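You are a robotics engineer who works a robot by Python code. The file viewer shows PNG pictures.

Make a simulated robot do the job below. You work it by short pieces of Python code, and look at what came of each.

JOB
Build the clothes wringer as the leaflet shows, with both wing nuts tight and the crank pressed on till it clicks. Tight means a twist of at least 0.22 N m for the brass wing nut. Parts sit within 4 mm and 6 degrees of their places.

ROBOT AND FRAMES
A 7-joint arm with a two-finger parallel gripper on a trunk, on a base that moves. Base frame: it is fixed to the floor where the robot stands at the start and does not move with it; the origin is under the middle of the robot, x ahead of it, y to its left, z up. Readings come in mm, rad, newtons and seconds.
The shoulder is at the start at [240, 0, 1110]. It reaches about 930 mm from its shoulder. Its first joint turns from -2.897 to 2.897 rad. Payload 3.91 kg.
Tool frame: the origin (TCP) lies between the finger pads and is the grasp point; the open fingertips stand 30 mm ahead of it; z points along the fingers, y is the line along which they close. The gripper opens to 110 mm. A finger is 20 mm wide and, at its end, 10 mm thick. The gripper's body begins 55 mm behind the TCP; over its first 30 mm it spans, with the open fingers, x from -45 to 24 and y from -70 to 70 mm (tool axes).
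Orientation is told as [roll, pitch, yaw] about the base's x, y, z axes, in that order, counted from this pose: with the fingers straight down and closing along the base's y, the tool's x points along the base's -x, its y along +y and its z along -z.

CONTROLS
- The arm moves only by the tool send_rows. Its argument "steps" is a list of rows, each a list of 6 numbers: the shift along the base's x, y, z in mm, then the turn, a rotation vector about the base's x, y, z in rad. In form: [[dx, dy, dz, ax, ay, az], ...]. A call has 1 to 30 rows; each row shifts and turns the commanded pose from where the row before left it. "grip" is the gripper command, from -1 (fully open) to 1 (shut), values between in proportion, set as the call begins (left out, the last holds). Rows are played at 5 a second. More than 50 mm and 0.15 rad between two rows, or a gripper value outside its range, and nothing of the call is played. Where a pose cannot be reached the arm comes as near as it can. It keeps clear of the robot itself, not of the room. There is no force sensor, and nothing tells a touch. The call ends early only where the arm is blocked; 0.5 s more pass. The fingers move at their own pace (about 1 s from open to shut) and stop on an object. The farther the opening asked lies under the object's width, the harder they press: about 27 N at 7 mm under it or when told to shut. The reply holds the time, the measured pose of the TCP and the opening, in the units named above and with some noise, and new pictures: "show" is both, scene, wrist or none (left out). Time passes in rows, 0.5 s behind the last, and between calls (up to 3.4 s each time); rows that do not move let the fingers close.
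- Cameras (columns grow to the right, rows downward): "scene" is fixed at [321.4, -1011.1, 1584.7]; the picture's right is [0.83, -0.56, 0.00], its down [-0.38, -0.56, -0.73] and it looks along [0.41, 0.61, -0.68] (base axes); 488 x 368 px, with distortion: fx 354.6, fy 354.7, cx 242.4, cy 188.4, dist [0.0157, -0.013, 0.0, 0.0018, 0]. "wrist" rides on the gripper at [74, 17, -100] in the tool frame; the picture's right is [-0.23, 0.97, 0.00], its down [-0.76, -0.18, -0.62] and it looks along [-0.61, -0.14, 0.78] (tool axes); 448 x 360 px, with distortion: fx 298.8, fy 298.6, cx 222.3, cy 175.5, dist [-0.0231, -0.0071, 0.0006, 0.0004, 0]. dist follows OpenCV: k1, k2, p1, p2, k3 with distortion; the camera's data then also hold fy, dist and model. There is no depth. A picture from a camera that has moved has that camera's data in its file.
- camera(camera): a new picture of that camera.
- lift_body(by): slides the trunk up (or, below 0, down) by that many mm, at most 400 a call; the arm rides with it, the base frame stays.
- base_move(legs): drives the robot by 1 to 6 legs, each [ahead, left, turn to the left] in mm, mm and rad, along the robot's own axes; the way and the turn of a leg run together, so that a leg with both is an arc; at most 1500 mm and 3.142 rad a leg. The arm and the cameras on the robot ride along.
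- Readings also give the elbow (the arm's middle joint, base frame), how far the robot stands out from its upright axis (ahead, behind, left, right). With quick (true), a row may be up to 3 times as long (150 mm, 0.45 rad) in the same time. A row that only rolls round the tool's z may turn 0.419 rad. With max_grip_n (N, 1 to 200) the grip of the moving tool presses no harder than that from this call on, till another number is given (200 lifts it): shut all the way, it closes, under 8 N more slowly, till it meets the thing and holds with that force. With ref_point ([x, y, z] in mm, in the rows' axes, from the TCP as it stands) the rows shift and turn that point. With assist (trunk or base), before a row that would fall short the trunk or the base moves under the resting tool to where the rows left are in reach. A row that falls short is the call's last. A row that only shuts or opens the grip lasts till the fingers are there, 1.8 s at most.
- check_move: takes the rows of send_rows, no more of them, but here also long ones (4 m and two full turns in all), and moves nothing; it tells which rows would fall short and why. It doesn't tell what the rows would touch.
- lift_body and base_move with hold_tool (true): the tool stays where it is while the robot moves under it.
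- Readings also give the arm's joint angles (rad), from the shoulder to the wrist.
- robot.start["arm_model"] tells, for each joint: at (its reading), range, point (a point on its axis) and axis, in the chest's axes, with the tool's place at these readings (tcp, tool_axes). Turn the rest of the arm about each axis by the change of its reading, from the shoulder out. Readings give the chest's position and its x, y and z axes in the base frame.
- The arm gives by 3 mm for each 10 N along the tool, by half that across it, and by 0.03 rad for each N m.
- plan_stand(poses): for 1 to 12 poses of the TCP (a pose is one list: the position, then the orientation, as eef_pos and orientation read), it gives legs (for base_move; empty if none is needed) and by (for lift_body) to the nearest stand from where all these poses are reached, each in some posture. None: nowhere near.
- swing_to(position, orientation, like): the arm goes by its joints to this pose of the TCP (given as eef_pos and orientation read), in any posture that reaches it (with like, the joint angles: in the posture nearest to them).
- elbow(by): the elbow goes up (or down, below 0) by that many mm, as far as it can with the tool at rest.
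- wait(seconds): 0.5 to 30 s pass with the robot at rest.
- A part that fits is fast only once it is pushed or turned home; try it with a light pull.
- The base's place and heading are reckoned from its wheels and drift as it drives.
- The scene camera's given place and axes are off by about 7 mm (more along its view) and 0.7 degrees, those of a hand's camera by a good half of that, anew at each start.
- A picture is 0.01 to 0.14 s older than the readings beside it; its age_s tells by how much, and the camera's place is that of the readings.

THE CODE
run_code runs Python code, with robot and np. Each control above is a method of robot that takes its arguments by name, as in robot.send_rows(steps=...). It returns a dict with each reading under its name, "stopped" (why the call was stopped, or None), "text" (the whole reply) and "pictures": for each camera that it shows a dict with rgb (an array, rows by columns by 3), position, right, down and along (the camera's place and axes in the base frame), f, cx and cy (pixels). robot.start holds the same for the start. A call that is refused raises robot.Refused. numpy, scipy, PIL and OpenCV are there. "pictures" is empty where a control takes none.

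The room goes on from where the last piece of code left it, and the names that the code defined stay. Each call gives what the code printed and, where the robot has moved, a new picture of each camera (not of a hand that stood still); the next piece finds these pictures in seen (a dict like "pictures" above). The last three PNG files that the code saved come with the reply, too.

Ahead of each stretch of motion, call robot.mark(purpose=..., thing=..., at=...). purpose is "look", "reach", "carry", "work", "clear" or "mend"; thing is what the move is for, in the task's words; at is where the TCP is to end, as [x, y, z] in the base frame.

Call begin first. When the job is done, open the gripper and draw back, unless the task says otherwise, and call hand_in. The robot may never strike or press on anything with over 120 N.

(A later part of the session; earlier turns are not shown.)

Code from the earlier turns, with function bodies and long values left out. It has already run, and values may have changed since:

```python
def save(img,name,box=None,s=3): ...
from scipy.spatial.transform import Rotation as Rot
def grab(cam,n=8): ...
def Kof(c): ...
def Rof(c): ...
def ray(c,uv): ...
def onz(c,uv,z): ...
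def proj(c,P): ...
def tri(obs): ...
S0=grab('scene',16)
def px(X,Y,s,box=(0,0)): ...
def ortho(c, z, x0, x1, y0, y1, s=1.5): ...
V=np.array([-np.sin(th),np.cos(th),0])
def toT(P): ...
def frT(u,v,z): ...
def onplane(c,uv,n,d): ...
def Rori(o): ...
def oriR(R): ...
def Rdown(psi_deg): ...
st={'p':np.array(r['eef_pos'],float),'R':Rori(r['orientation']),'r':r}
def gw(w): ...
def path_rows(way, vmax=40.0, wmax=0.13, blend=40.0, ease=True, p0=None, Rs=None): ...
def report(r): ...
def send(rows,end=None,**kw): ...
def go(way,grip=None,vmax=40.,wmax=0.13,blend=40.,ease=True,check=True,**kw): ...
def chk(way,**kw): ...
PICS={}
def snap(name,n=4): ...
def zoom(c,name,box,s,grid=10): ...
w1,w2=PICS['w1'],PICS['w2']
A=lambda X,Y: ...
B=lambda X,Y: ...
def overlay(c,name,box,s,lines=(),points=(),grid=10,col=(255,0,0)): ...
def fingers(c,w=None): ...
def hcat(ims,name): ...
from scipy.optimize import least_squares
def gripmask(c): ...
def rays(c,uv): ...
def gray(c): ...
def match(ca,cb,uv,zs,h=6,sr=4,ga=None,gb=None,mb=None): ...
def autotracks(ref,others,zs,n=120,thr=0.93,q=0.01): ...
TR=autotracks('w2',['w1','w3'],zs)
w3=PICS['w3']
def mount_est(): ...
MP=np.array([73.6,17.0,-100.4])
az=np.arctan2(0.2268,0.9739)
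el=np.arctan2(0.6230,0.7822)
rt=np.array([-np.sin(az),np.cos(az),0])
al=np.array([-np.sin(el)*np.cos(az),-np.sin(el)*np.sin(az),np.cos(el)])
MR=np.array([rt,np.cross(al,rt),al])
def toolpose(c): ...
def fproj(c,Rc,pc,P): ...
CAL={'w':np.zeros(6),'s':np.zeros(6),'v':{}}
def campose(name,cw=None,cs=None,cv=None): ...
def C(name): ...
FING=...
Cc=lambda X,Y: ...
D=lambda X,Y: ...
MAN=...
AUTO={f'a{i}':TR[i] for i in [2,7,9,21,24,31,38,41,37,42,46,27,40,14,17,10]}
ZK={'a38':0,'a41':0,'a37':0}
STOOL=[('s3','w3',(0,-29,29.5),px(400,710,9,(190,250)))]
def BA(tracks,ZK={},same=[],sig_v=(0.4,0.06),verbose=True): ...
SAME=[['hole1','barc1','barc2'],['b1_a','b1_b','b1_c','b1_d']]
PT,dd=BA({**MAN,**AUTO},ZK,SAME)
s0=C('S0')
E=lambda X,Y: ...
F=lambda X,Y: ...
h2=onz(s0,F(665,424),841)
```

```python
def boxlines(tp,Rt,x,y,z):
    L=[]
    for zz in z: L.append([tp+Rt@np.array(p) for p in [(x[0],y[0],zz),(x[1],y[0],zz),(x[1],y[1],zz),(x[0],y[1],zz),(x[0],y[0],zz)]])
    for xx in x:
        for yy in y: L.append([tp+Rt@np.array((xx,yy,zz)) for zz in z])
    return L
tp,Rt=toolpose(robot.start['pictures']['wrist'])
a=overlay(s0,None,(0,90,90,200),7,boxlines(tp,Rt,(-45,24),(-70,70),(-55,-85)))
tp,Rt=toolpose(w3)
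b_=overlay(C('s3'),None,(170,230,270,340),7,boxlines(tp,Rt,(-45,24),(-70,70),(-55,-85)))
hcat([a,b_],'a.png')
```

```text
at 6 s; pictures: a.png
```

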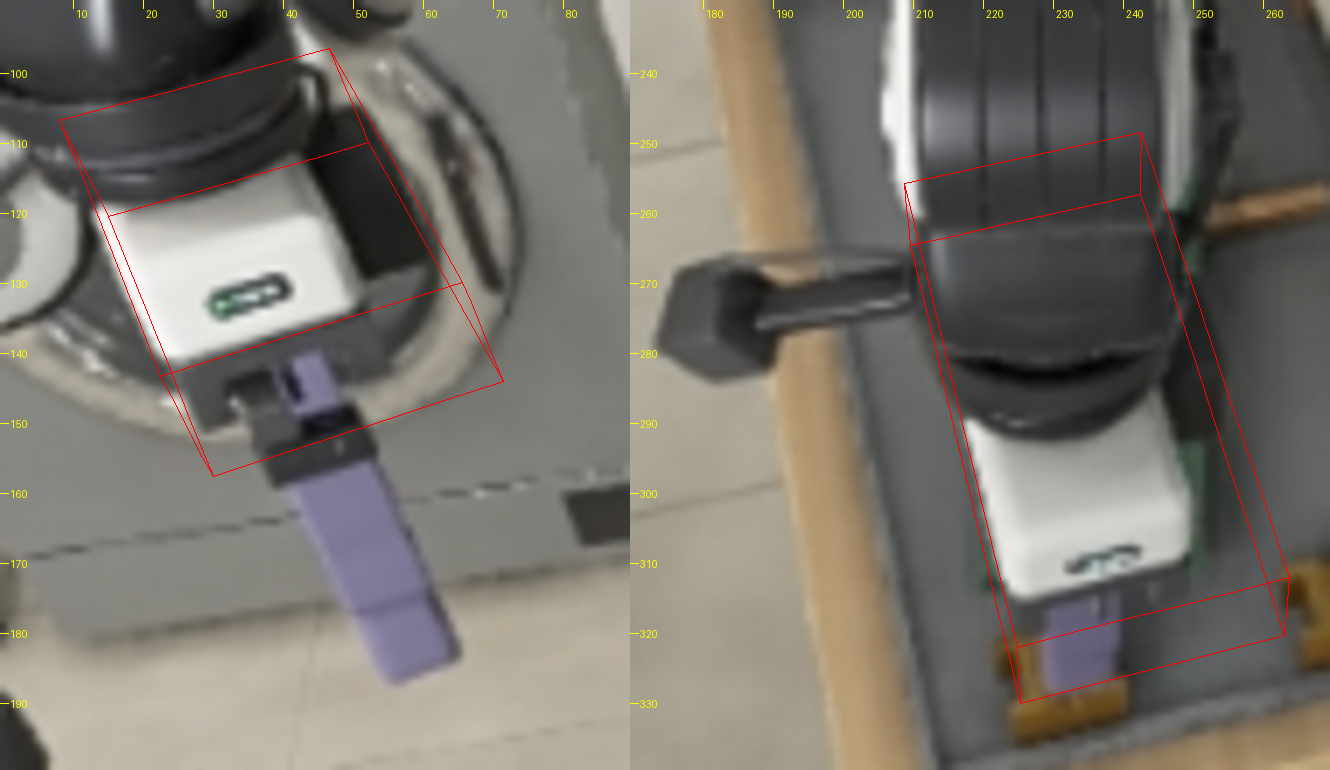

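```python
def truepose(c):
    tp,Rt=toolpose(c); print('true TCP',toT(tp),'minus cmd',toT(tp-c['cmd_p']),'rot',np.round(toT(np.degrees(Rot.from_matrix(Rt@c['cmd_R'].T).as_rotvec())),2).tolist()); return tp,Rt
for n in ['w1','w2','w3']: truepose(PICS[n])
robot.mark(purpose="reach",thing="brass bearing",at=[float(x) for x in frT(714.5,-496.2,869)])
go([((714.5,-496.2,895),Rdown(-0.3)),((714.5,-496.2,869),None)],grip=gw(33),vmax=20,blend=10)
c=snap('w4'); truepose(c); zoom(c,'a.png',(140,70,320,210),6)
```

```text
true TCP [ 469.6 -431.6 1152.8] minus cmd [-1.1  1.8  0.3] rot [0.08, 0.05, -0.03]
true TCP [ 660.3 -477.5 1011.8] minus cmd [0.3 0.5 1.8] rot [0.04, 0.11, 0.01]
true TCP [ 708.  -495.7  926.5] minus cmd [-1.   0.3  1.5] rot [0.14, 0.21, 0.07]
t 7.0 TCP(T) [ 713.8 -495.   869.2] err(T) [-0.7  1.2  0.2] roterr [0.12, 0.23, -0.19] w 32.7 stop None q [0.019, 1.56, 1.653, 1.754, 1.592, 1.494, 1.368] elbow [ 752.5 -134.4 1104.7]
true TCP [ 713.3 -494.4  869.1] minus cmd [-1.2  1.8  0.1] rot [0.17, 0.15, -0.21]
at 7 s; pictures: scene, wrist, a.png
```

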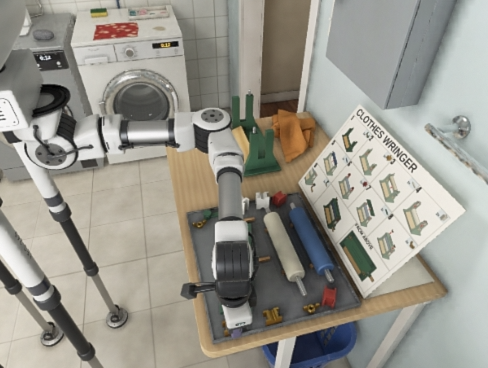

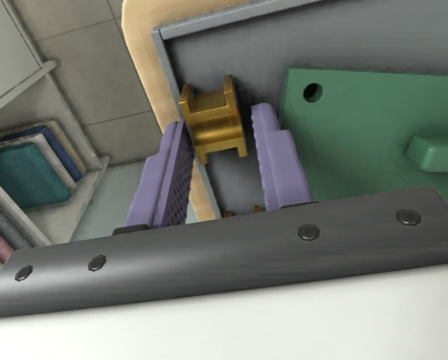

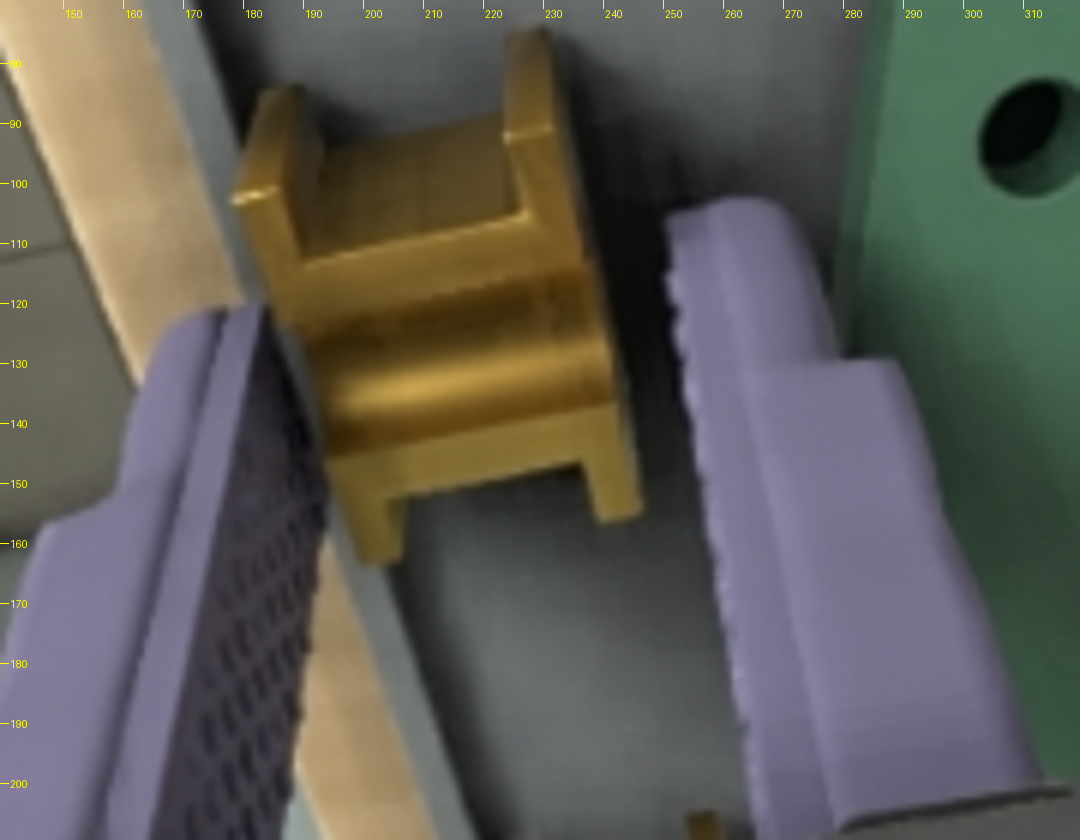

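```python
G=lambda X,Y:px(X,Y,6,(140,70))
MAN['hole1']['w4']=G(1037,137); MAN['b1_a']['w4']=G(232,200); MAN['b1_b']['w4']=G(552,125); MAN['b1_c']['w4']=G(644,513); MAN['b1_d']['w4']=G(358,567); MAN['b1_bot']['w4']=G(549,28)
MAN['barc2'].pop('S0'); MAN['barc1'].pop('S0')
FING+= [(33,1,-1,G(263,304)),(33,1,1,G(666,215))]
PT,dd=BA({**MAN,**AUTO},ZK,SAME); print(dd['w4'],dd['fing'])
c=C('w4'); print([toT(onz(c,G(*q),PT['b1_a'][2]))[:2] for q in [(278,189),(506,134),(302,264),(528,212),(405,497),(583,460),(402,561),(597,523),(585,265),(617,400)]])
```

```text
cost 43.447455349314204 n 109
w [1.19, 1.34, -6.87, 0.17, 0.03, 0.32] [0.31, 0.44, 0.75, 0.11, 0.1, 0.1]
s [-0.4, -1.81, 1.9, 0.63, -0.11, 0.14] fg [ 9.9 30.  -0.7]
{'w1': [-0.15, 0.28, 0.06, 0.06, 0.01, 0.0], 'w2': [0.18, -0.52, -0.23, -0.06, -0.02, -0.01], 'w3': [0.23, -0.32, 0.07, -0.04, -0.0, -0.0], 'w4': [0.06, 0.63, -0.04, 0.04, 0.0, -0.0]}
hole1 [ 704.5 -446.5  838.6] [0.7 0.4 1.4]
barc1 [ 689.7 -456.5  838.5] [0.6 0.4 1.5]
barc2 [ 765.2 -476.   838.6] [1.  0.6 1.5]
b1_a [ 690.5 -508.8  848.4] [0.5 0.5 1.3]
b1_b [ 690.5 -483.6  848.3] [0.5 0.4 1.3]
b1_c [ 726.9 -483.5  848.3] [0.7 0.4 1.3]
b1_d [ 726.7 -509.1  848.3] [0.6 0.5 1.3]
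b1_bot [ 690.2 -483.7  828.9] [0.7 0.5 2.2]
trayin [ 667.  -510.6  829.9] [0.5 0.5 1.6]
{'hole1': [-0.0, 0.1], 'b1_a': [-0.1, -0.4], 'b1_b': [0.3, -0.1], 'b1_c': [-0.0, 0.4], 'b1_d': [0.3, 0.3], 'b1_bot': [-0.4, 0.1]} [[0.3, -0.3], [-0.1, 0.4], [-0.2, 0.2], [0.2, -0.3], [0.5, -0.4], [-0.1, 0.9], [0.2, 0.2], [0.2, -1.0], [-0.3, -0.3], [-0.3, 0.3], [-0.3, 0.5], [0.1, -0.6], [-0.4, 0.4]]
[array([ 690.6, -505.2]), array([ 690.4, -487.2]), array([ 697.1, -505.2]), array([ 696.9, -487. ]), array([ 720.2, -503.2]), array([ 720.1, -487.5]), array([ 726.8, -505.2]), array([ 726.7, -487.6]), array([ 702.3, -483.7]), array([ 714.9, -483.6])]
at 7 s; pictures: none, as the robot has not moved
```

```python
Z6=[0.]*6
def close(n=1,**kw): return send([Z6]*n,grip=1.0,**kw)
go([((715.5,-497.5,867.5),None)])
close()
c=snap('w5',2); truepose(c); zoom(c,'b.png',(140,70,320,210),6)
robot.mark(purpose="carry",thing="brass bearing",at=[float(x) for x in frT(937,17,920)])
go([((716,-496,925),None),((860,-110,1060),Rdown(0))],blend=45)
c=snap('w6'); truepose(c); save(c['rgb'],'a.png',(0,0,448,260),3)
```

```text
t 7.5 TCP(T) [ 715.3 -495.6  868.8] err(T) [-0.2  1.9  1.3] roterr [0.12, 0.23, -0.19] w 32.7 stop None q [0.023, 1.559, 1.655, 1.745, 1.592, 1.492, 1.372] elbow [ 753.5 -141.  1103.3]
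t 8.3 TCP(T) [ 715.  -495.7  868.9] err(T) [-0.5  1.8  1.4] roterr [0.12, 0.23, -0.19] w 24.9 stop None q [0.023, 1.559, 1.655, 1.745, 1.592, 1.492, 1.372] elbow [ 753.5 -141.  1103.3]
true TCP [ 715.1 -494.2  869.3] minus cmd [-0.4  3.3  1.8] rot [0.13, 0.22, -0.22]
t 11.6 TCP(T) [ 858.5 -107.7 1060.2] err(T) [-1.5  2.3  0.2] roterr [-0.23, 0.06, 0.03] w 0.1 stop None q [-0.937, 1.805, 1.339, 1.854, 1.274, 1.719, 2.169] elbow [ 630.8  166.8 1202.2]
true TCP [ 858.  -107.1 1061.8] minus cmd [-2.   2.9  1.8] rot [-0.2, 0.06, -0.03]
at 12 s; pictures: scene, wrist, b.png, a.png
```

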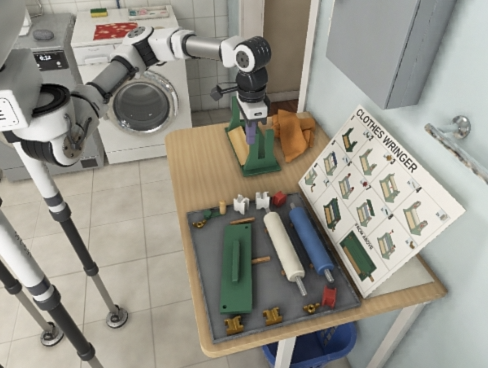

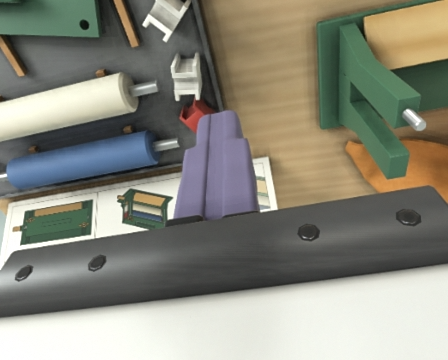

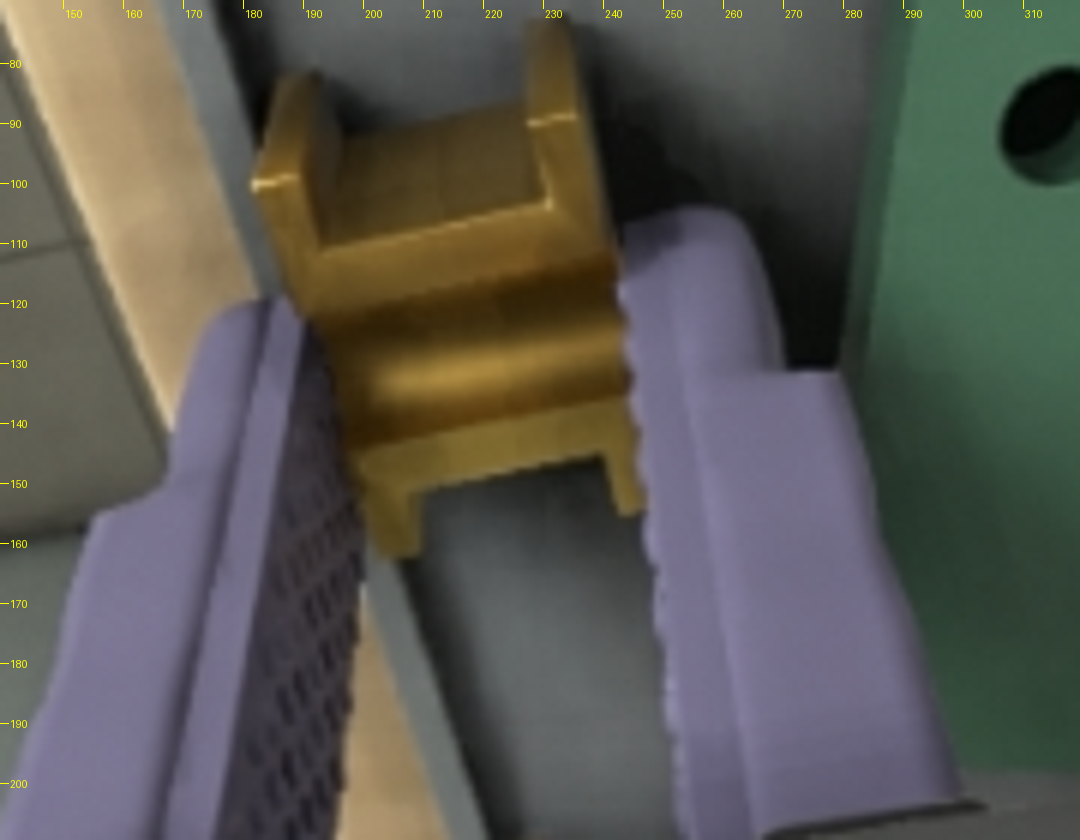

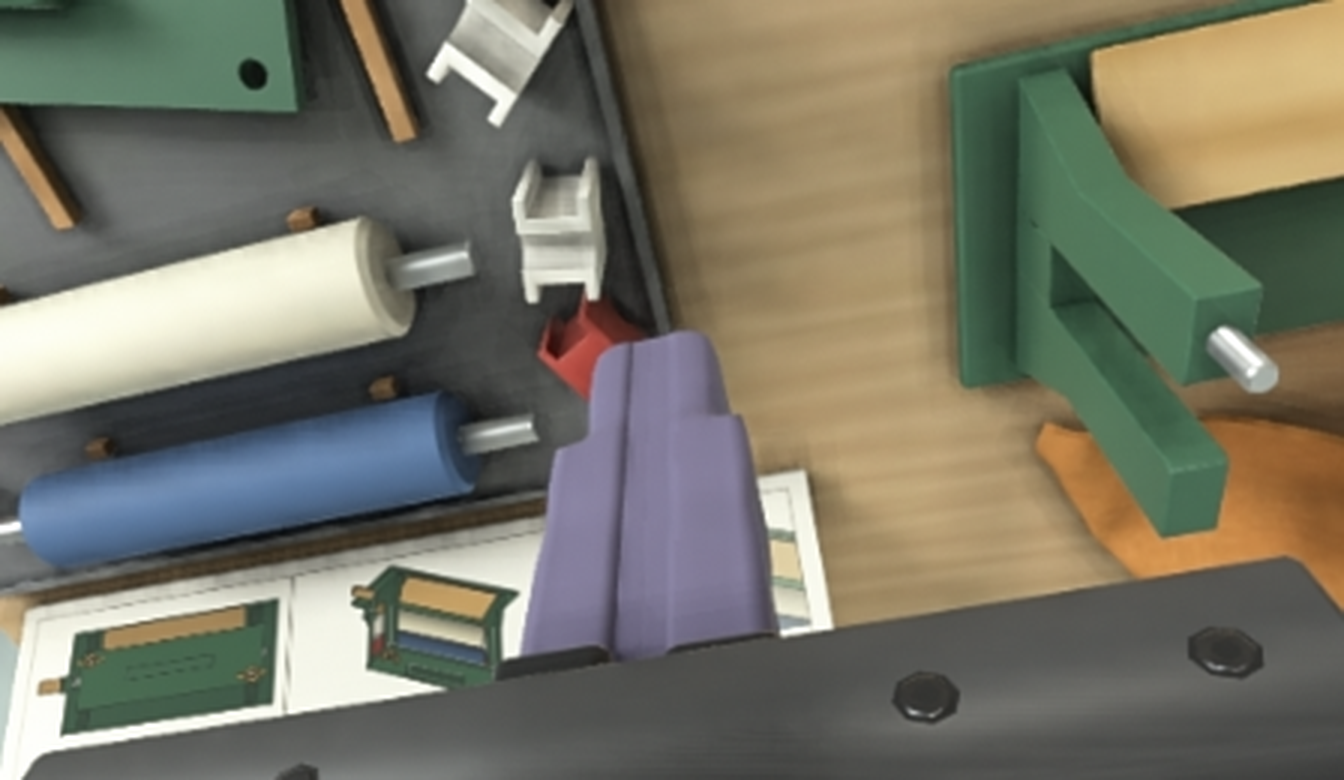

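```python
S2=grab('scene',6);S2.pop('all');PICS['s6']=S2
hcat([zoom(S0,None,(205,295,260,350),10),zoom(S2,None,(205,295,260,350),10)],'a.png')
w6=PICS['w6']
hcat([zoom(w6,None,(0,0,160,130),5),zoom(w1,None,(290,150,400,215),6)],'b.png')
zoom(w6,'c.png',(305,0,448,190),7)
am=robot.start['arm_model']
def FK(q,chest_p,chest_ax,full=False):
    T=np.eye(4); pts=[]
    for i in range(7):
        a=np.array(am['axis'][i]);a=a/np.linalg.norm(a);p=np.array(am['point'][i]);R=Rot.from_rotvec(a*(q[i]-am['at'][i])).as_matrix()
        pts.append(T[:3,:3]@p+T[:3,3])
        M=np.eye(4);M[:3,:3]=R;M[:3,3]=p-R@p;T=T@M
    Cx=np.array(chest_ax).T
    p=Cx@(T[:3,:3]@np.array(am['tcp'])+T[:3,3])+chest_p; R=Cx@T[:3,:3]@np.array(am['tool_axes']).T
    return (p,R,[Cx@x+chest_p for x in pts]) if full else (p,R)
rr=st['r'];print(rr['text'])
for n,q in [('w1',[0.215,1.894,1.033,2.07,1.011,1.848,0.688]),('w2',[0.002,1.735,1.414,1.887,1.361,1.667,1.222]),('w3',[0.019,1.627,1.566,1.768,1.51,1.566,1.346]),('w4',[0.019,1.56,1.653,1.754,1.592,1.494,1.368]),('w5',[0.023,1.559,1.655,1.745,1.592,1.492,1.372]),('w6',rr['joint angles'])]:
    p,R=FK(q,np.array(rr['chest position']),rr['chest axes']); print(n,toT(p-PICS[n]['cmd_p']),toT(toolpose(PICS[n])[0]-PICS[n]['cmd_p']),toT(PICS[n]['tcp']-PICS[n]['cmd_p']))
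```

```text
t: 11.6
eef_pos: [774.0, -386.6, 1060.2]
orientation: [-0.004, 0.001, -0.338]
width: 0.1
joint angles: [-0.937, 1.805, 1.339, 1.854, 1.274, 1.719, 2.169]
elbow: [650.4, -52.1, 1202.2]
joints allow a turn about the tool's z of: [0.873, -5.236]
trunk travel left (down, up): [-625.0, 57.0]
robot x, y, heading: [115.6, -135.0, -0.348]
stands out: [754.0, 340.0, 340.0, 340.0]
chest position: [249.3, -183.9, 1110.9]
chest axes: [[0.9406, -0.3395, 0.0001], [0.3395, 0.9406, 0.0001], [-0.0001, 0.0, 1.0]]
w1 [-0.7  0.7  1.6] [-1.1  1.8  0.3] [0. 0. 0.]
w2 [-0.5  0.6  1.7] [0.3 0.5 1.8] [-0.7  0.5  1.8]
w3 [-1.   1.3  0.9] [-1.   0.3  1.5] [-1.  -0.3 -0.6]
w4 [-1.1  2.3  0.8] [-1.2  1.8  0.1] [-0.7  1.2  0.2]
w5 [-0.7  2.1  1.1] [-0.4  3.3  1.8] [-0.5  1.8  1.4]
w6 [-1.3  1.9  1.3] [-2.   2.9  1.8] [-1.5  2.3  0.2]
at 12 s; pictures: a.png, b.png, c.png
```

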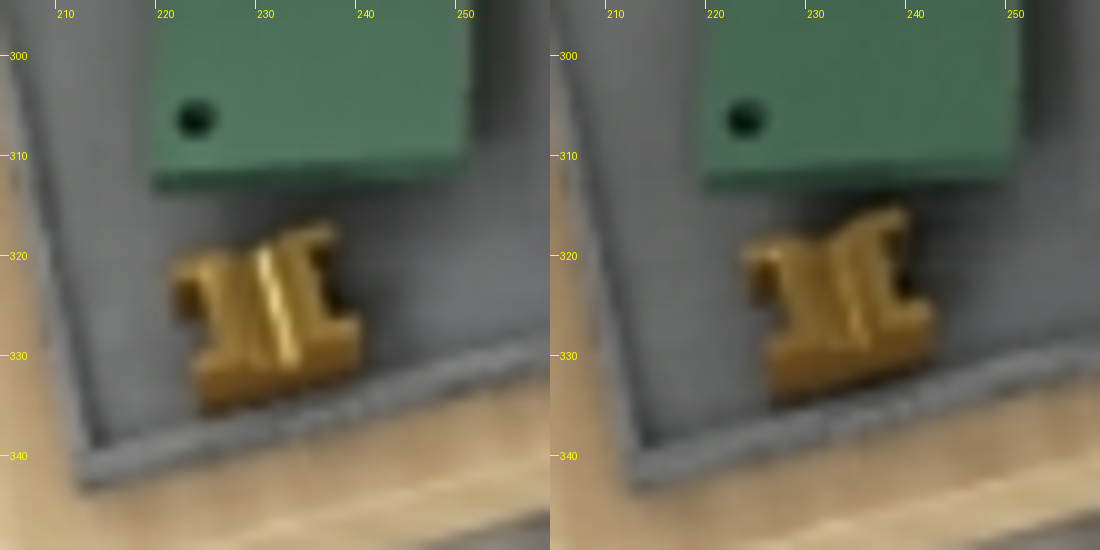

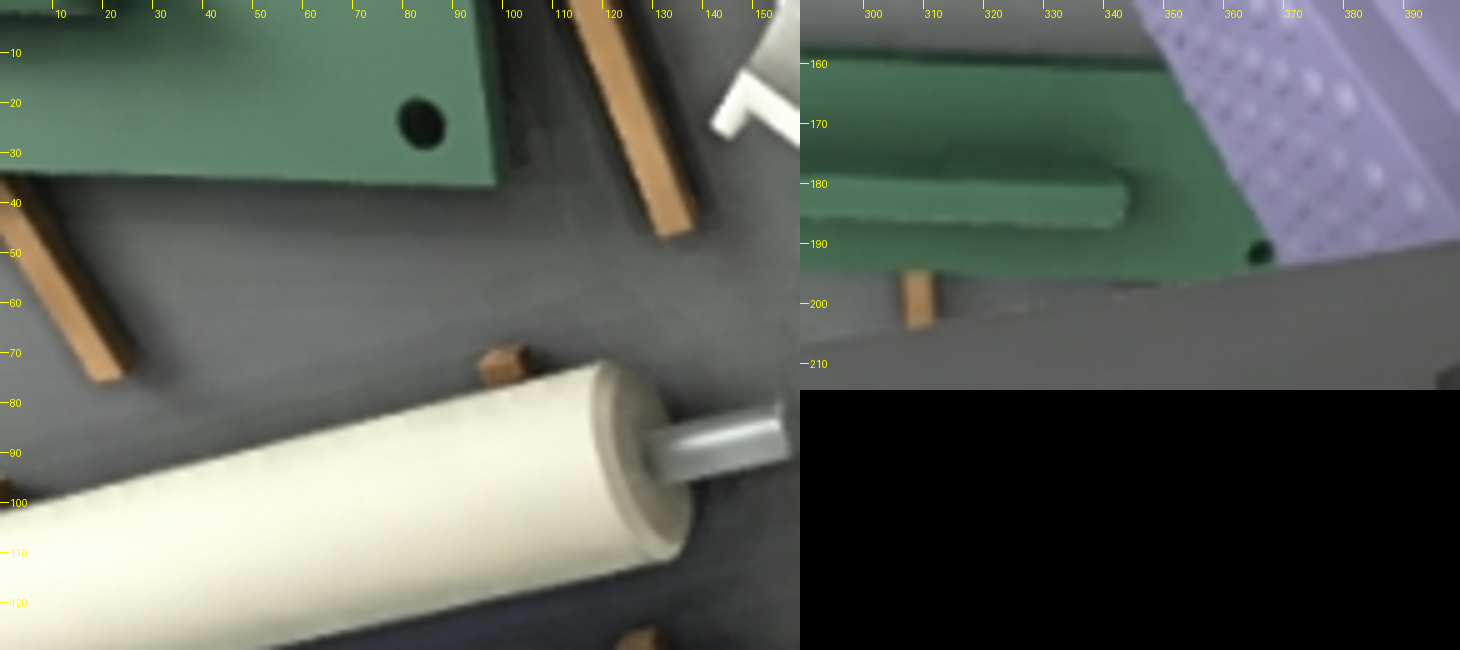

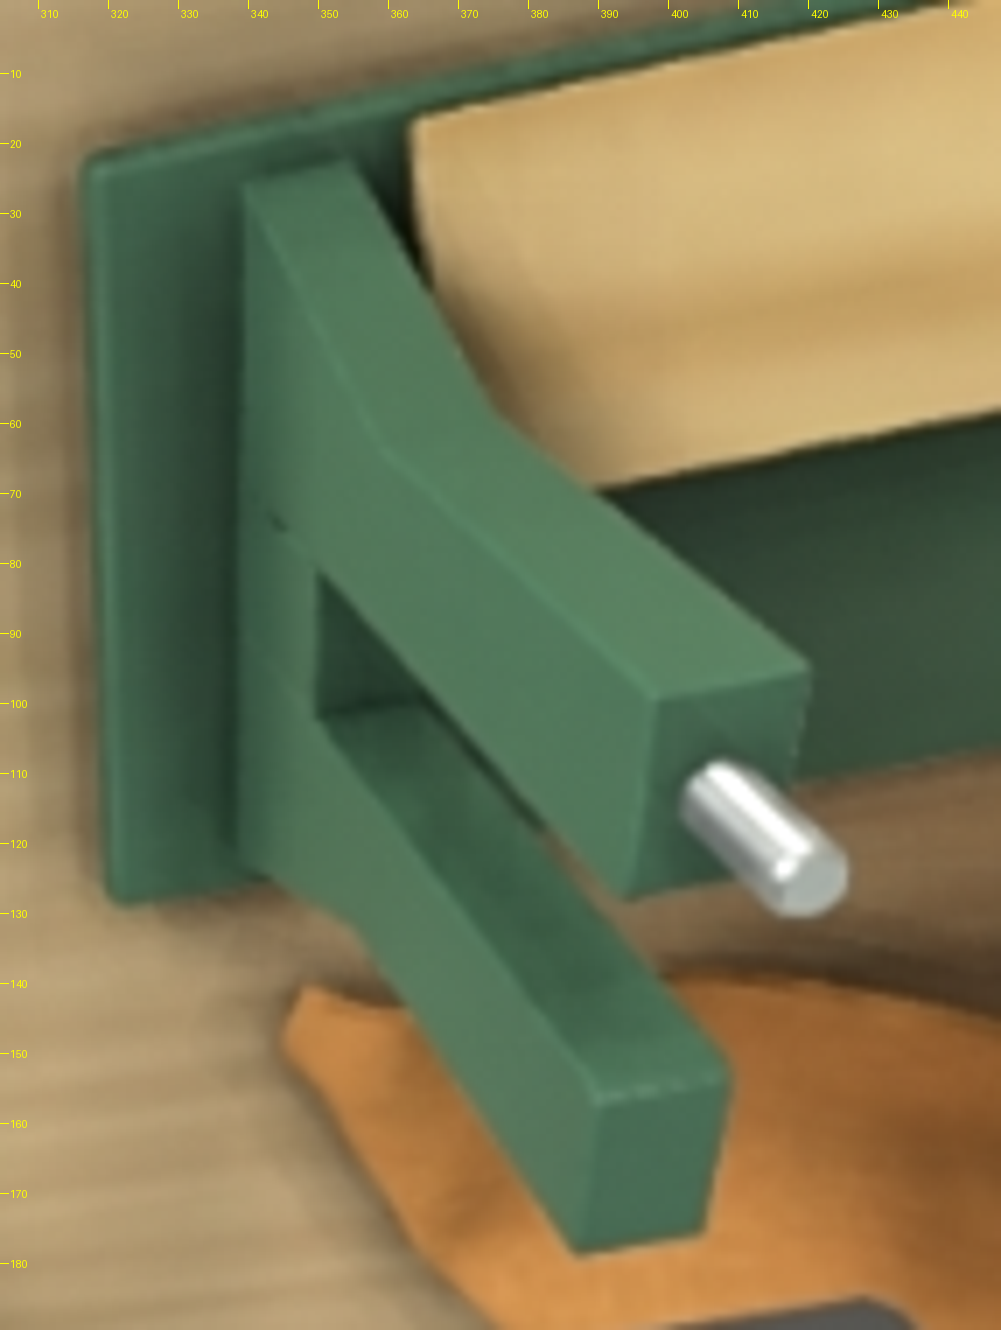

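```python
Hh=lambda X,Y:px(X,Y,7,(305,0)); I=lambda X,Y:px(X,Y,5,(0,0)); J=lambda X,Y:px(X-800,Y,6,(290,150))
MAN['hole2']=dict(w1=J(1259,252),w6=I(421,124),S0=F(665,424))
MAN['barc3']=dict(w6=I(497,186),S0=F(707,388))
MAN['stick1']=dict(w6=I(677,234),S0=F(748,333))
MAN['stud1']=dict(w6=Hh(810,880),S0=E(400,468))
MAN['n_sbL']=dict(w6=Hh(318,570),S0=E(441,815)); MAN['n_sbR']=dict(w6=Hh(317,718),S0=E(517,803))
MAN['n_tL']=dict(w6=Hh(655,698),S0=E(348,548)); MAN['n_tLi']=dict(w6=Hh(626,903),S0=E(449,540))
MAN['n_tR']=dict(w6=Hh(577,1258),S0=E(622,502))
MAN['fb1']=dict(w6=Hh(95,172),S0=E(286,988)); MAN['fb2']=dict(w6=Hh(115,903),S0=E(695,920))
SAME=[['hole1','barc1','barc2','hole2','barc3'],['b1_a','b1_b','b1_c','b1_d'],['n_sbL','n_sbR'],['n_tL','n_tLi','n_tR'],['fb1','fb2']]
PT,dd=BA({**MAN,**AUTO},ZK,SAME,sig_v=(0.7,0.07)); print(dd['w6'],dd['S0'],dd['sts3'])
```

```text
cost 56.764018114080834 n 131
w [1.08, 0.96, -6.72, 0.29, -0.01, 0.32] [0.39, 0.5, 0.75, 0.14, 0.13, 0.09]
s [0.26, -1.31, 2.68, 0.59, -0.29, -0.61] fg [ 9.9 30.  -0.7]
{'w1': [-0.42, 0.58, 0.49, 0.03, 0.02, 0.02], 'w2': [0.08, -0.82, -0.03, -0.03, -0.0, -0.0], 'w3': [0.3, -0.37, -0.36, -0.02, 0.01, 0.01], 'w4': [0.13, 1.18, -0.89, 0.04, 0.0, -0.02], 'w6': [0.69, -0.27, 0.52, 0.0, -0.04, -0.02]}
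hole1 [ 702.4 -447.3  843.9] [0.6 0.5 1.2]
barc1 [ 688.  -456.9  844. ] [0.6 0.5 1.2]
barc2 [ 761.8 -475.8  844.1] [0.9 0.7 1.2]
b1_a [ 689.8 -508.4  850.5] [0.6 0.6 1.3]
b1_b [ 689.9 -483.5  850.4] [0.6 0.5 1.3]
b1_c [ 726.  -483.4  850.3] [0.7 0.5 1.3]
b1_d [ 725.8 -508.7  850.4] [0.7 0.6 1.3]
b1_bot [ 689.5 -483.5  831.5] [0.8 0.6 2.2]
trayin [ 666.5 -510.2  832.5] [0.6 0.6 1.5]
hole2 [ 815.4 -238.9  844.3] [0.9 0.8 1.1]
barc3 [ 829.7 -229.5  844.2] [0.9 0.9 1.2]
stick1 [ 849.7 -201.6  831.8] [1.  0.9 1.7]
stud1 [915.   26.8 978.9] [2.9 1.4 3.2]
n_sbL [925.6  15.  862.6] [2.  1.1 2.9]
n_sbR [950.1  15.6 862.6] [2.2 1.1 2.9]
n_tL [900.1  16.7 962.4] [2.1 1.1 2.6]
n_tLi [925.4  16.8 962.3] [2.3 1.1 2.6]
n_tR [978.3  17.2 962.4] [2.9 1.  2.6]
fb1 [872.4  -7.2 825.9] [1.5 1.1 2.8]
fb2 [1000.4   -7.7  825.8] [2.3 1.1 2.8]
{'hole2': [0.1, 0.0], 'barc3': [0.1, -0.0], 'stick1': [0.0, 0.0], 'stud1': [0.0, 0.0], 'n_sbL': [0.0, 0.1], 'n_sbR': [-0.0, 0.0], 'n_tL': [0.0, -0.1], 'n_tLi': [-0.1, 0.0], 'n_tR': [0.0, -0.1], 'fb1': [0.1, 0.0], 'fb2': [-0.1, -0.0]} {'hole1': [-0.7, -0.3], 'b1_a': [0.1, 0.2], 'b1_b': [0.0, 0.0], 'b1_c': [-0.3, 0.0], 'b1_d': [0.0, 0.1], 'trayin': [0.4, 0.0], 'hole2': [0.2, 0.3], 'barc3': [0.1, 0.3], 'stick1': [-0.1, 0.0], 'stud1': [-0.0, 0.0], 'n_sbL': [-0.3, 0.3], 'n_sbR': [-0.0, -0.0], 'n_tL': [0.8, -0.1], 'n_tLi': [-0.4, -0.7], 'n_tR': [0.2, -0.0], 'fb1': [-0.1, 0.3], 'fb2': [-0.0, -0.3]} [ 0.  -1.6]
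at 12 s; pictures: none, as the robot has not moved
```

```python
s6=C('s6'); K=lambda X,Y:px(X,Y,10,(205,295))
print([toT(onz(s6,K(*q),850.4)) for q in [(170,263),(335,222),(360,330),(195,372)]])
print([toT(onz(s6,K(q[0]-550,q[1]),850.4)) for q in [(742,250),(907,208),(933,312),(768,355)]])
def Rtilt(psi,axis,deg): return Rot.from_rotvec(np.array(axis)*np.radians(deg)).as_matrix()@Rdown(psi)
Rb=Rtilt(0,V,4); print(toT(Rb[:,2])*10)
robot.mark(purpose="mend",thing="brass bearing",at=[float(x) for x in frT(716,-494,865)])
go([((730,-470,985),Rb),((717,-495,920),None)],grip=gw(34),blend=50)
c=snap('w7'); truepose(c); zoom(c,'a.png',(165,20,315,145),8)
```

```text
[array([ 689.9, -482.9,  850.4]), array([ 726.6, -483.5,  850.4]), array([ 725.5, -508.2,  850.4]), array([ 689.6, -507.6,  850.4])]
[array([ 695.2, -481.3,  850.4]), array([ 732.1, -481.7,  850.4]), array([ 731.3, -505.7,  850.4]), array([ 695.1, -505.4,  850.4])]
[ -0.7  -0.  -10. ]
t 14.7 TCP(T) [ 713.8 -494.5  920.7] err(T) [-3.2  0.5  0.7] roterr [0.0, -0.22, 0.2] w 33.9 stop None q [0.014, 1.716, 1.658, 1.726, 1.377, 1.454, 1.412] elbow [ 753.6 -133.1 1157.4]
true TCP [ 715.7 -494.1  921.5] minus cmd [-1.3  0.9  1.5] rot [-0.04, -0.38, 0.08]
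at 15 s; pictures: scene, wrist, a.png
```

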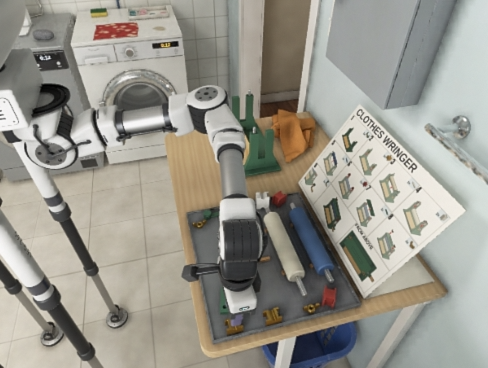

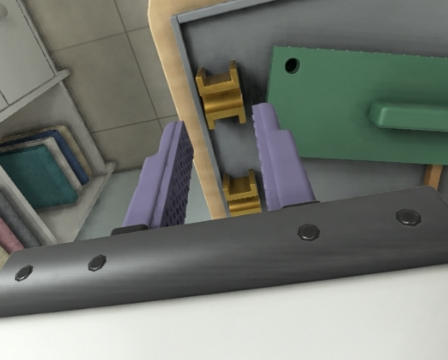

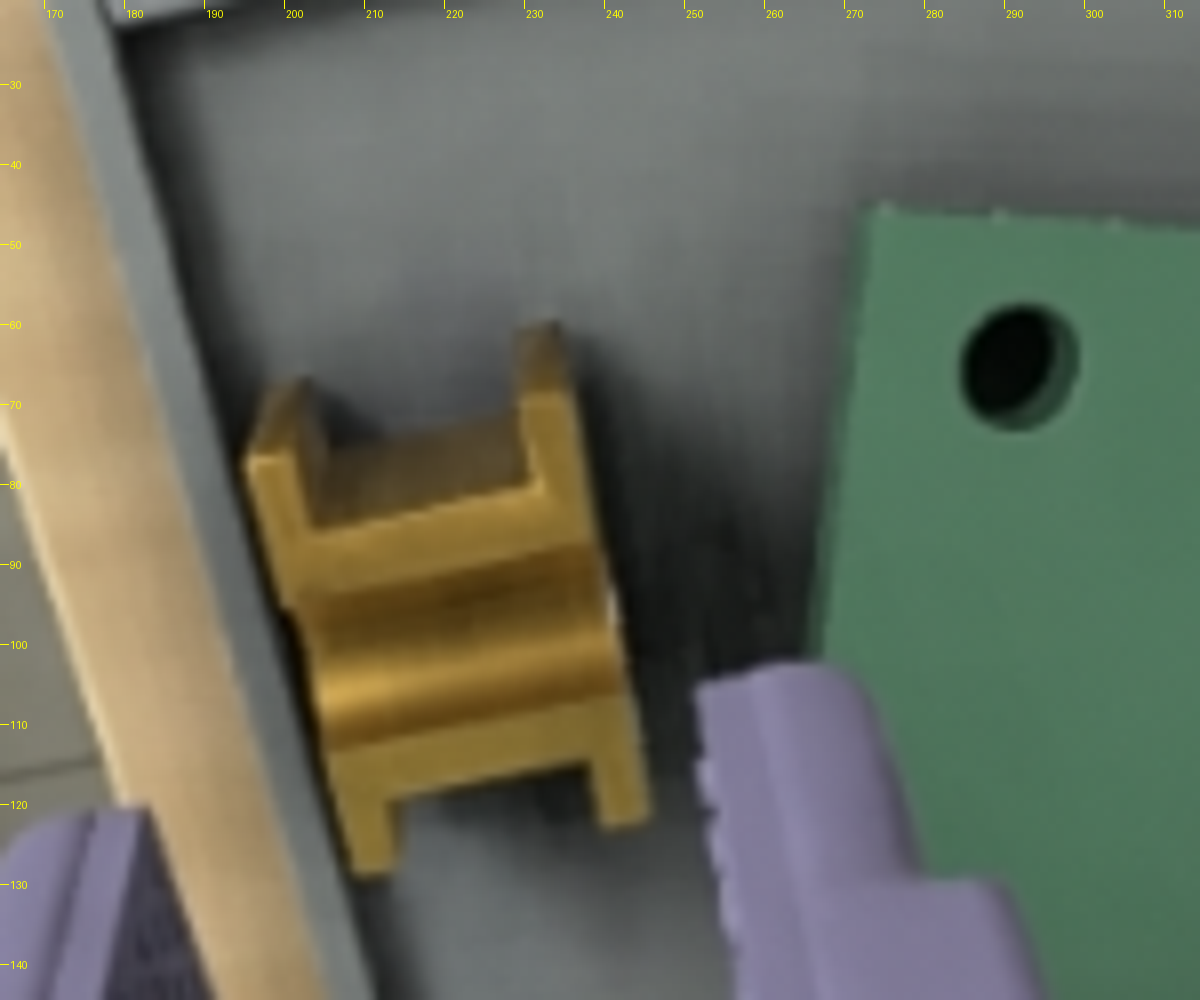

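```python
L7=lambda X,Y:px(X,Y,8,(165,20))
c=C('w7')
Q=np.array([toT(onz(c,L7(*q),850.2)) for q in [(243,459),(574,390),(652,820),(354,881)]]); print(Q,Q.mean(0))
print('hole',toT(onz(c,L7(1020,368),844)),'corner',toT(onz(c,L7(872,207),844)),'bar edge',toT(onz(c,L7(818,650),844)),'rim',toT(onz(c,L7(112,30),832.5)),toT(onz(c,L7(375,990),832.5)))
print(toT(c['tcp']),toT(c['tcp']+30*c['Rt'][:,2]))
zoom(c,'a.png',(150,130,300,225),8)
```

```text
[[ 695.7 -507.1  850.2]
 [ 696.1 -481.5  850.2]
 [ 731.8 -482.   850.2]
 [ 732.  -507.5  850.2]] [ 713.9 -494.5  850.2]
hole [ 703.4 -448.1  844. ] corner [ 689.4 -457.6  844. ] bar edge [ 722.6 -466.3  844. ] rim [ 666.9 -511.1  832.5] [ 751.9 -511.6  832.5]
[ 715.7 -494.1  921.5] [ 713.8 -494.1  891.5]
at 15 s; pictures: a.png
```

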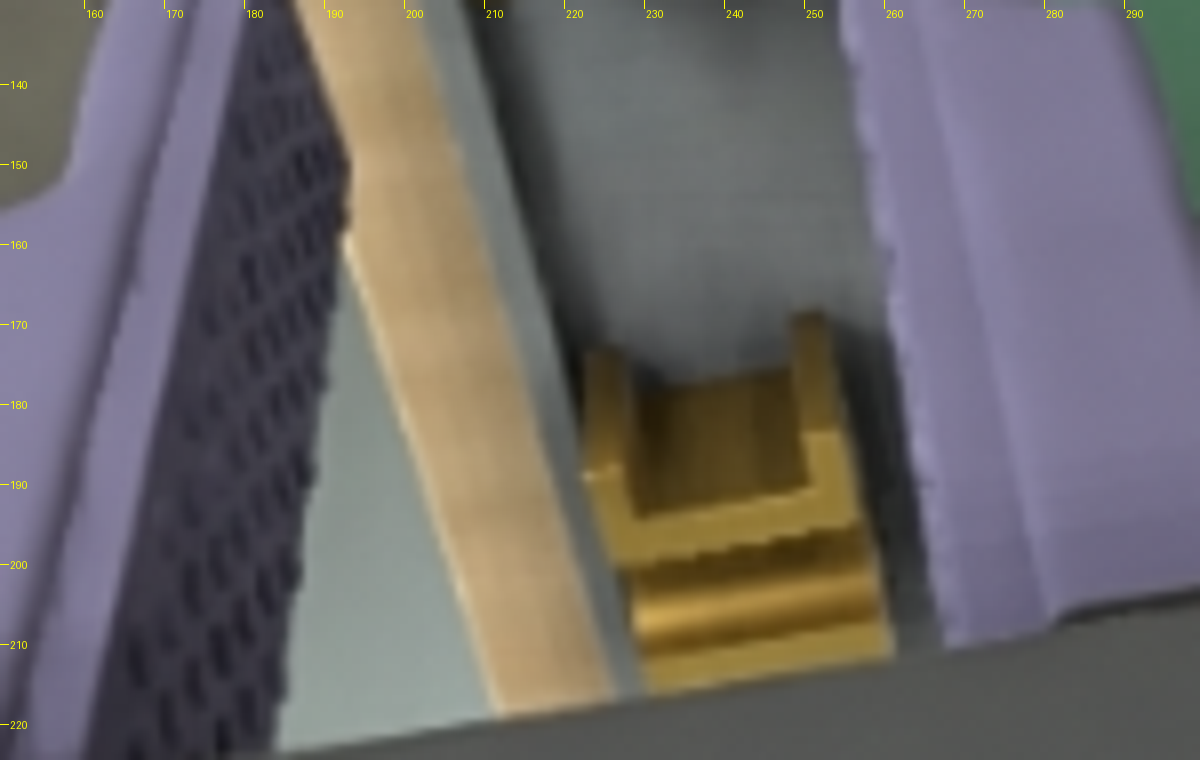

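```python
go([((717,-496,863.3),None)],grip=gw(30.5),vmax=20)
close(1)
c=snap('w8',2); truepose(c); a=zoom(c,None,(160,70,290,200),5)
go([((717,-496,893),None)],vmax=15)
c=snap('w9',3); truepose(c); b_=zoom(c,None,(160,70,290,200),5); hcat([a,b_],'a.png')
```

```text
t 15.9 TCP(T) [ 715.3 -495.2  864.3] err(T) [-1.7  0.8  1. ] roterr [0.23, 0.13, 0.18] w 29.8 stop None q [0.03, 1.639, 1.74, 1.709, 1.452, 1.386, 1.415] elbow [ 754.6 -136.4 1131.2]
t 16.9 TCP(T) [ 715.2 -495.2  864.2] err(T) [-1.8  0.8  0.9] roterr [0.23, 0.24, 0.12] w 25.1 stop None q [0.03, 1.639, 1.74, 1.71, 1.452, 1.386, 1.415] elbow [ 754.6 -136.4 1131.2]
true TCP [ 715.5 -494.1  863.8] minus cmd [-1.5  1.9  0.5] rot [0.2, 0.17, 0.04]
t 18.0 TCP(T) [ 714.7 -494.3  893.2] err(T) [-2.3  1.7  0.2] roterr [0.23, 0.24, 0.12] w 25.1 stop None q [0.023, 1.677, 1.696, 1.716, 1.408, 1.422, 1.417] elbow [ 754.3 -134.7 1144.8]
true TCP [ 715.8 -494.9  893.2] minus cmd [-1.2  1.1  0.2] rot [0.12, 0.17, 0.05]
at 18 s; pictures: scene, wrist, a.png
```

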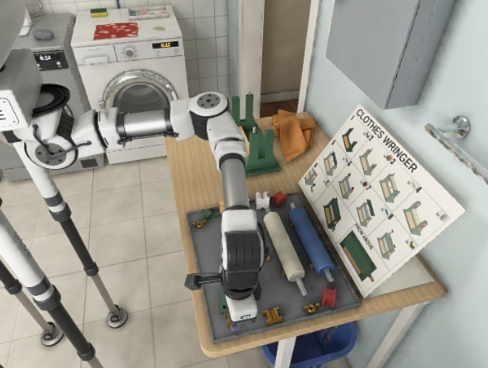

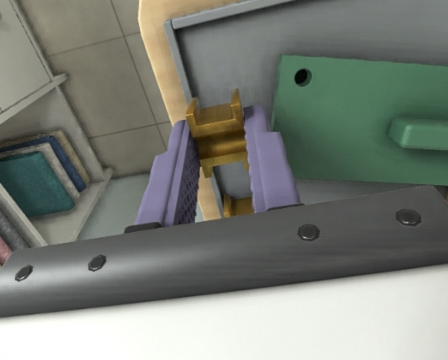

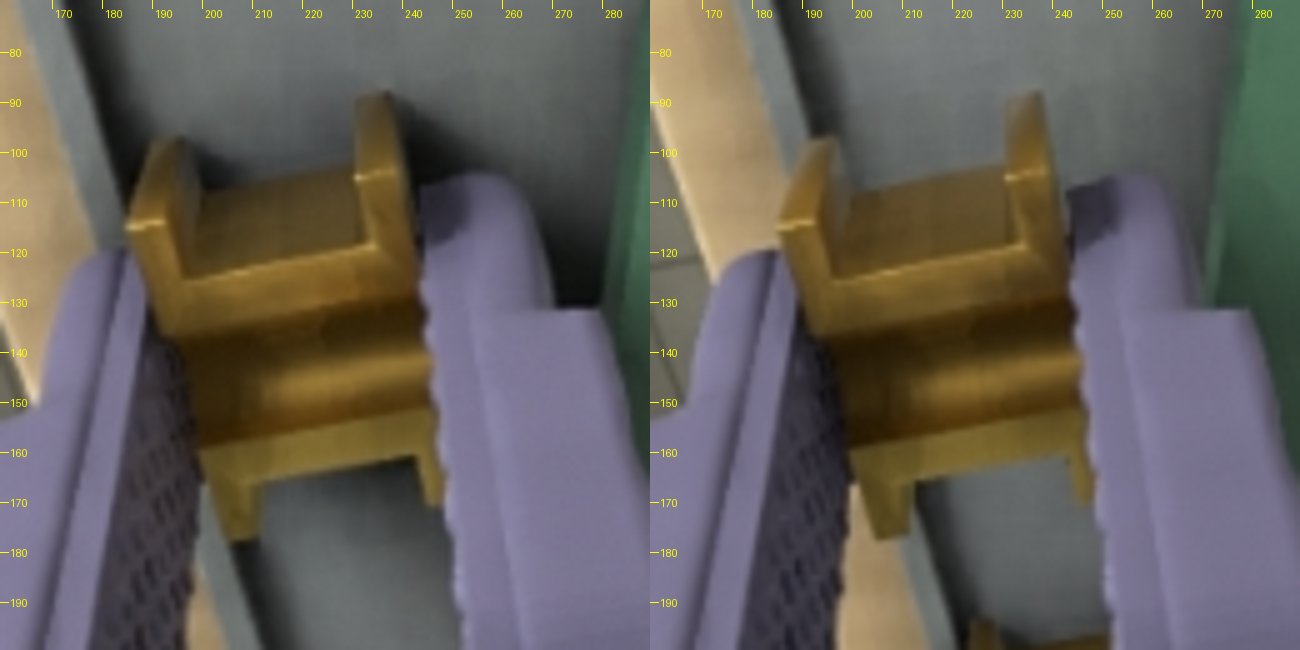

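```python
robot.mark(purpose="carry",thing="brass bearing",at=[float(x) for x in frT(940,22,915)])
go([((735,-455,945),None),((915,-40,1045),None),((940,21,1038),None)],blend=50,vmax=38)
c=snap('w10'); truepose(c); zoom(c,'a.png',(130,0,448,215),4)
```

```text
t 21.8 TCP(T) [ 940.    23.  1038.2] err(T) [-0.   2.   0.2] roterr [0.11, 0.24, 0.13] w 25.1 stop None q [-0.955, 1.778, 1.461, 1.454, 1.339, 1.766, 2.602] elbow [ 630.1  173.4 1190. ]
true TCP [ 939.    23.4 1041.1] minus cmd [-1.   2.4  3.1] rot [0.09, 0.24, 0.08]
at 22 s; pictures: scene, wrist, a.png
```

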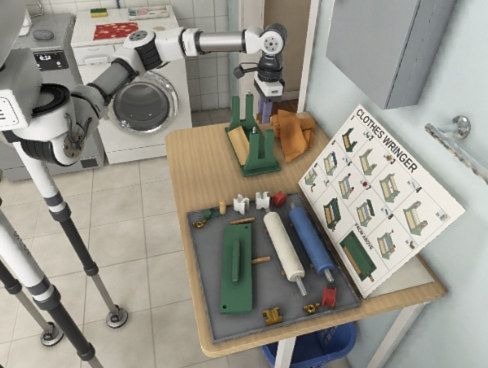

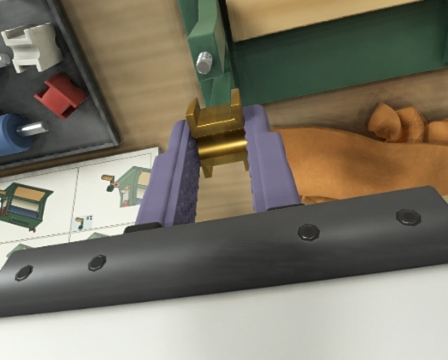

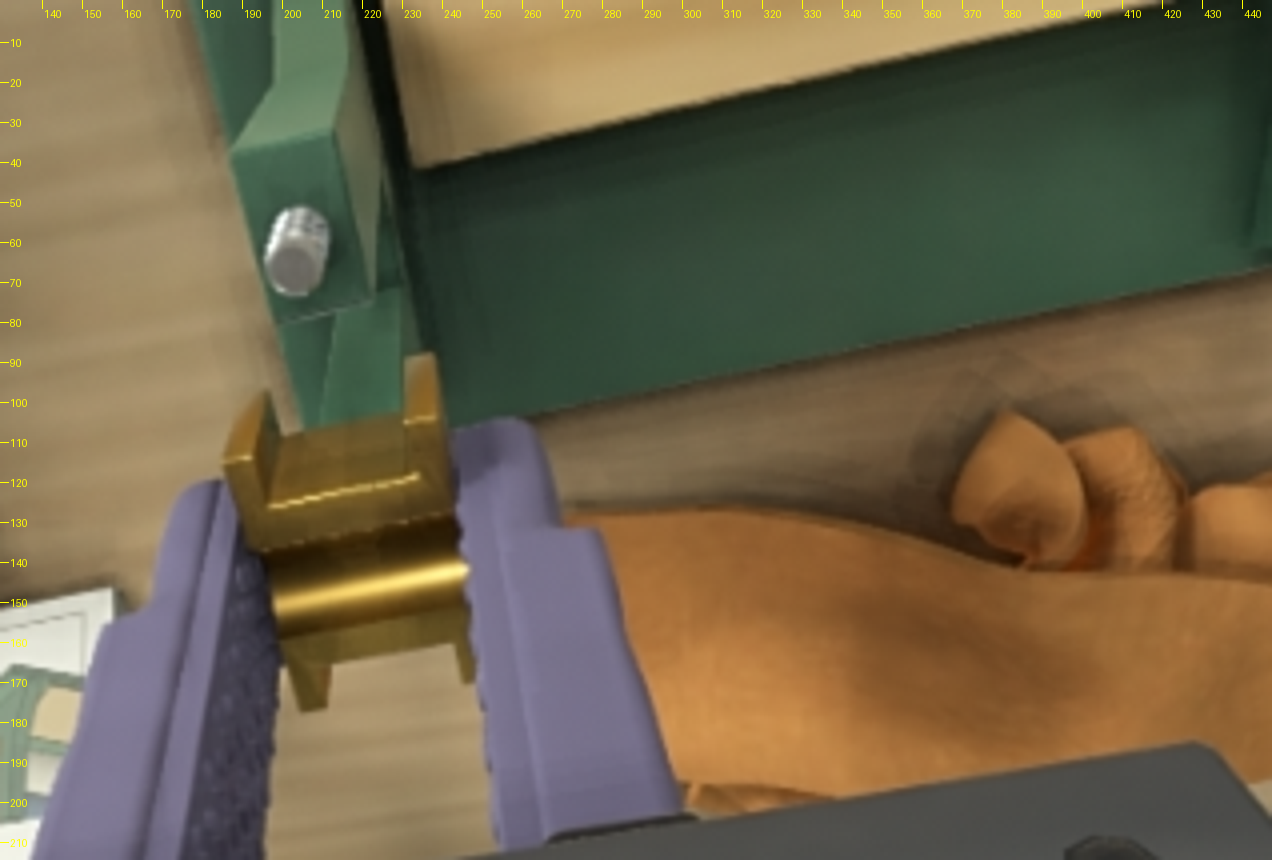

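```python
w10=PICS['w10']
zoom(w10,'a.png',(170,10,270,130),9)
hcat([zoom(w10,None,(0,10,130,170),6),zoom(w6,None,(130,30,240,170),6)],'b.png')
zoom(w10,'c.png',(0,140,170,250),7)
S3=grab('scene',4);S3.pop('all');PICS['s10']=S3
```

```text
at 22 s; pictures: a.png, b.png, c.png
```

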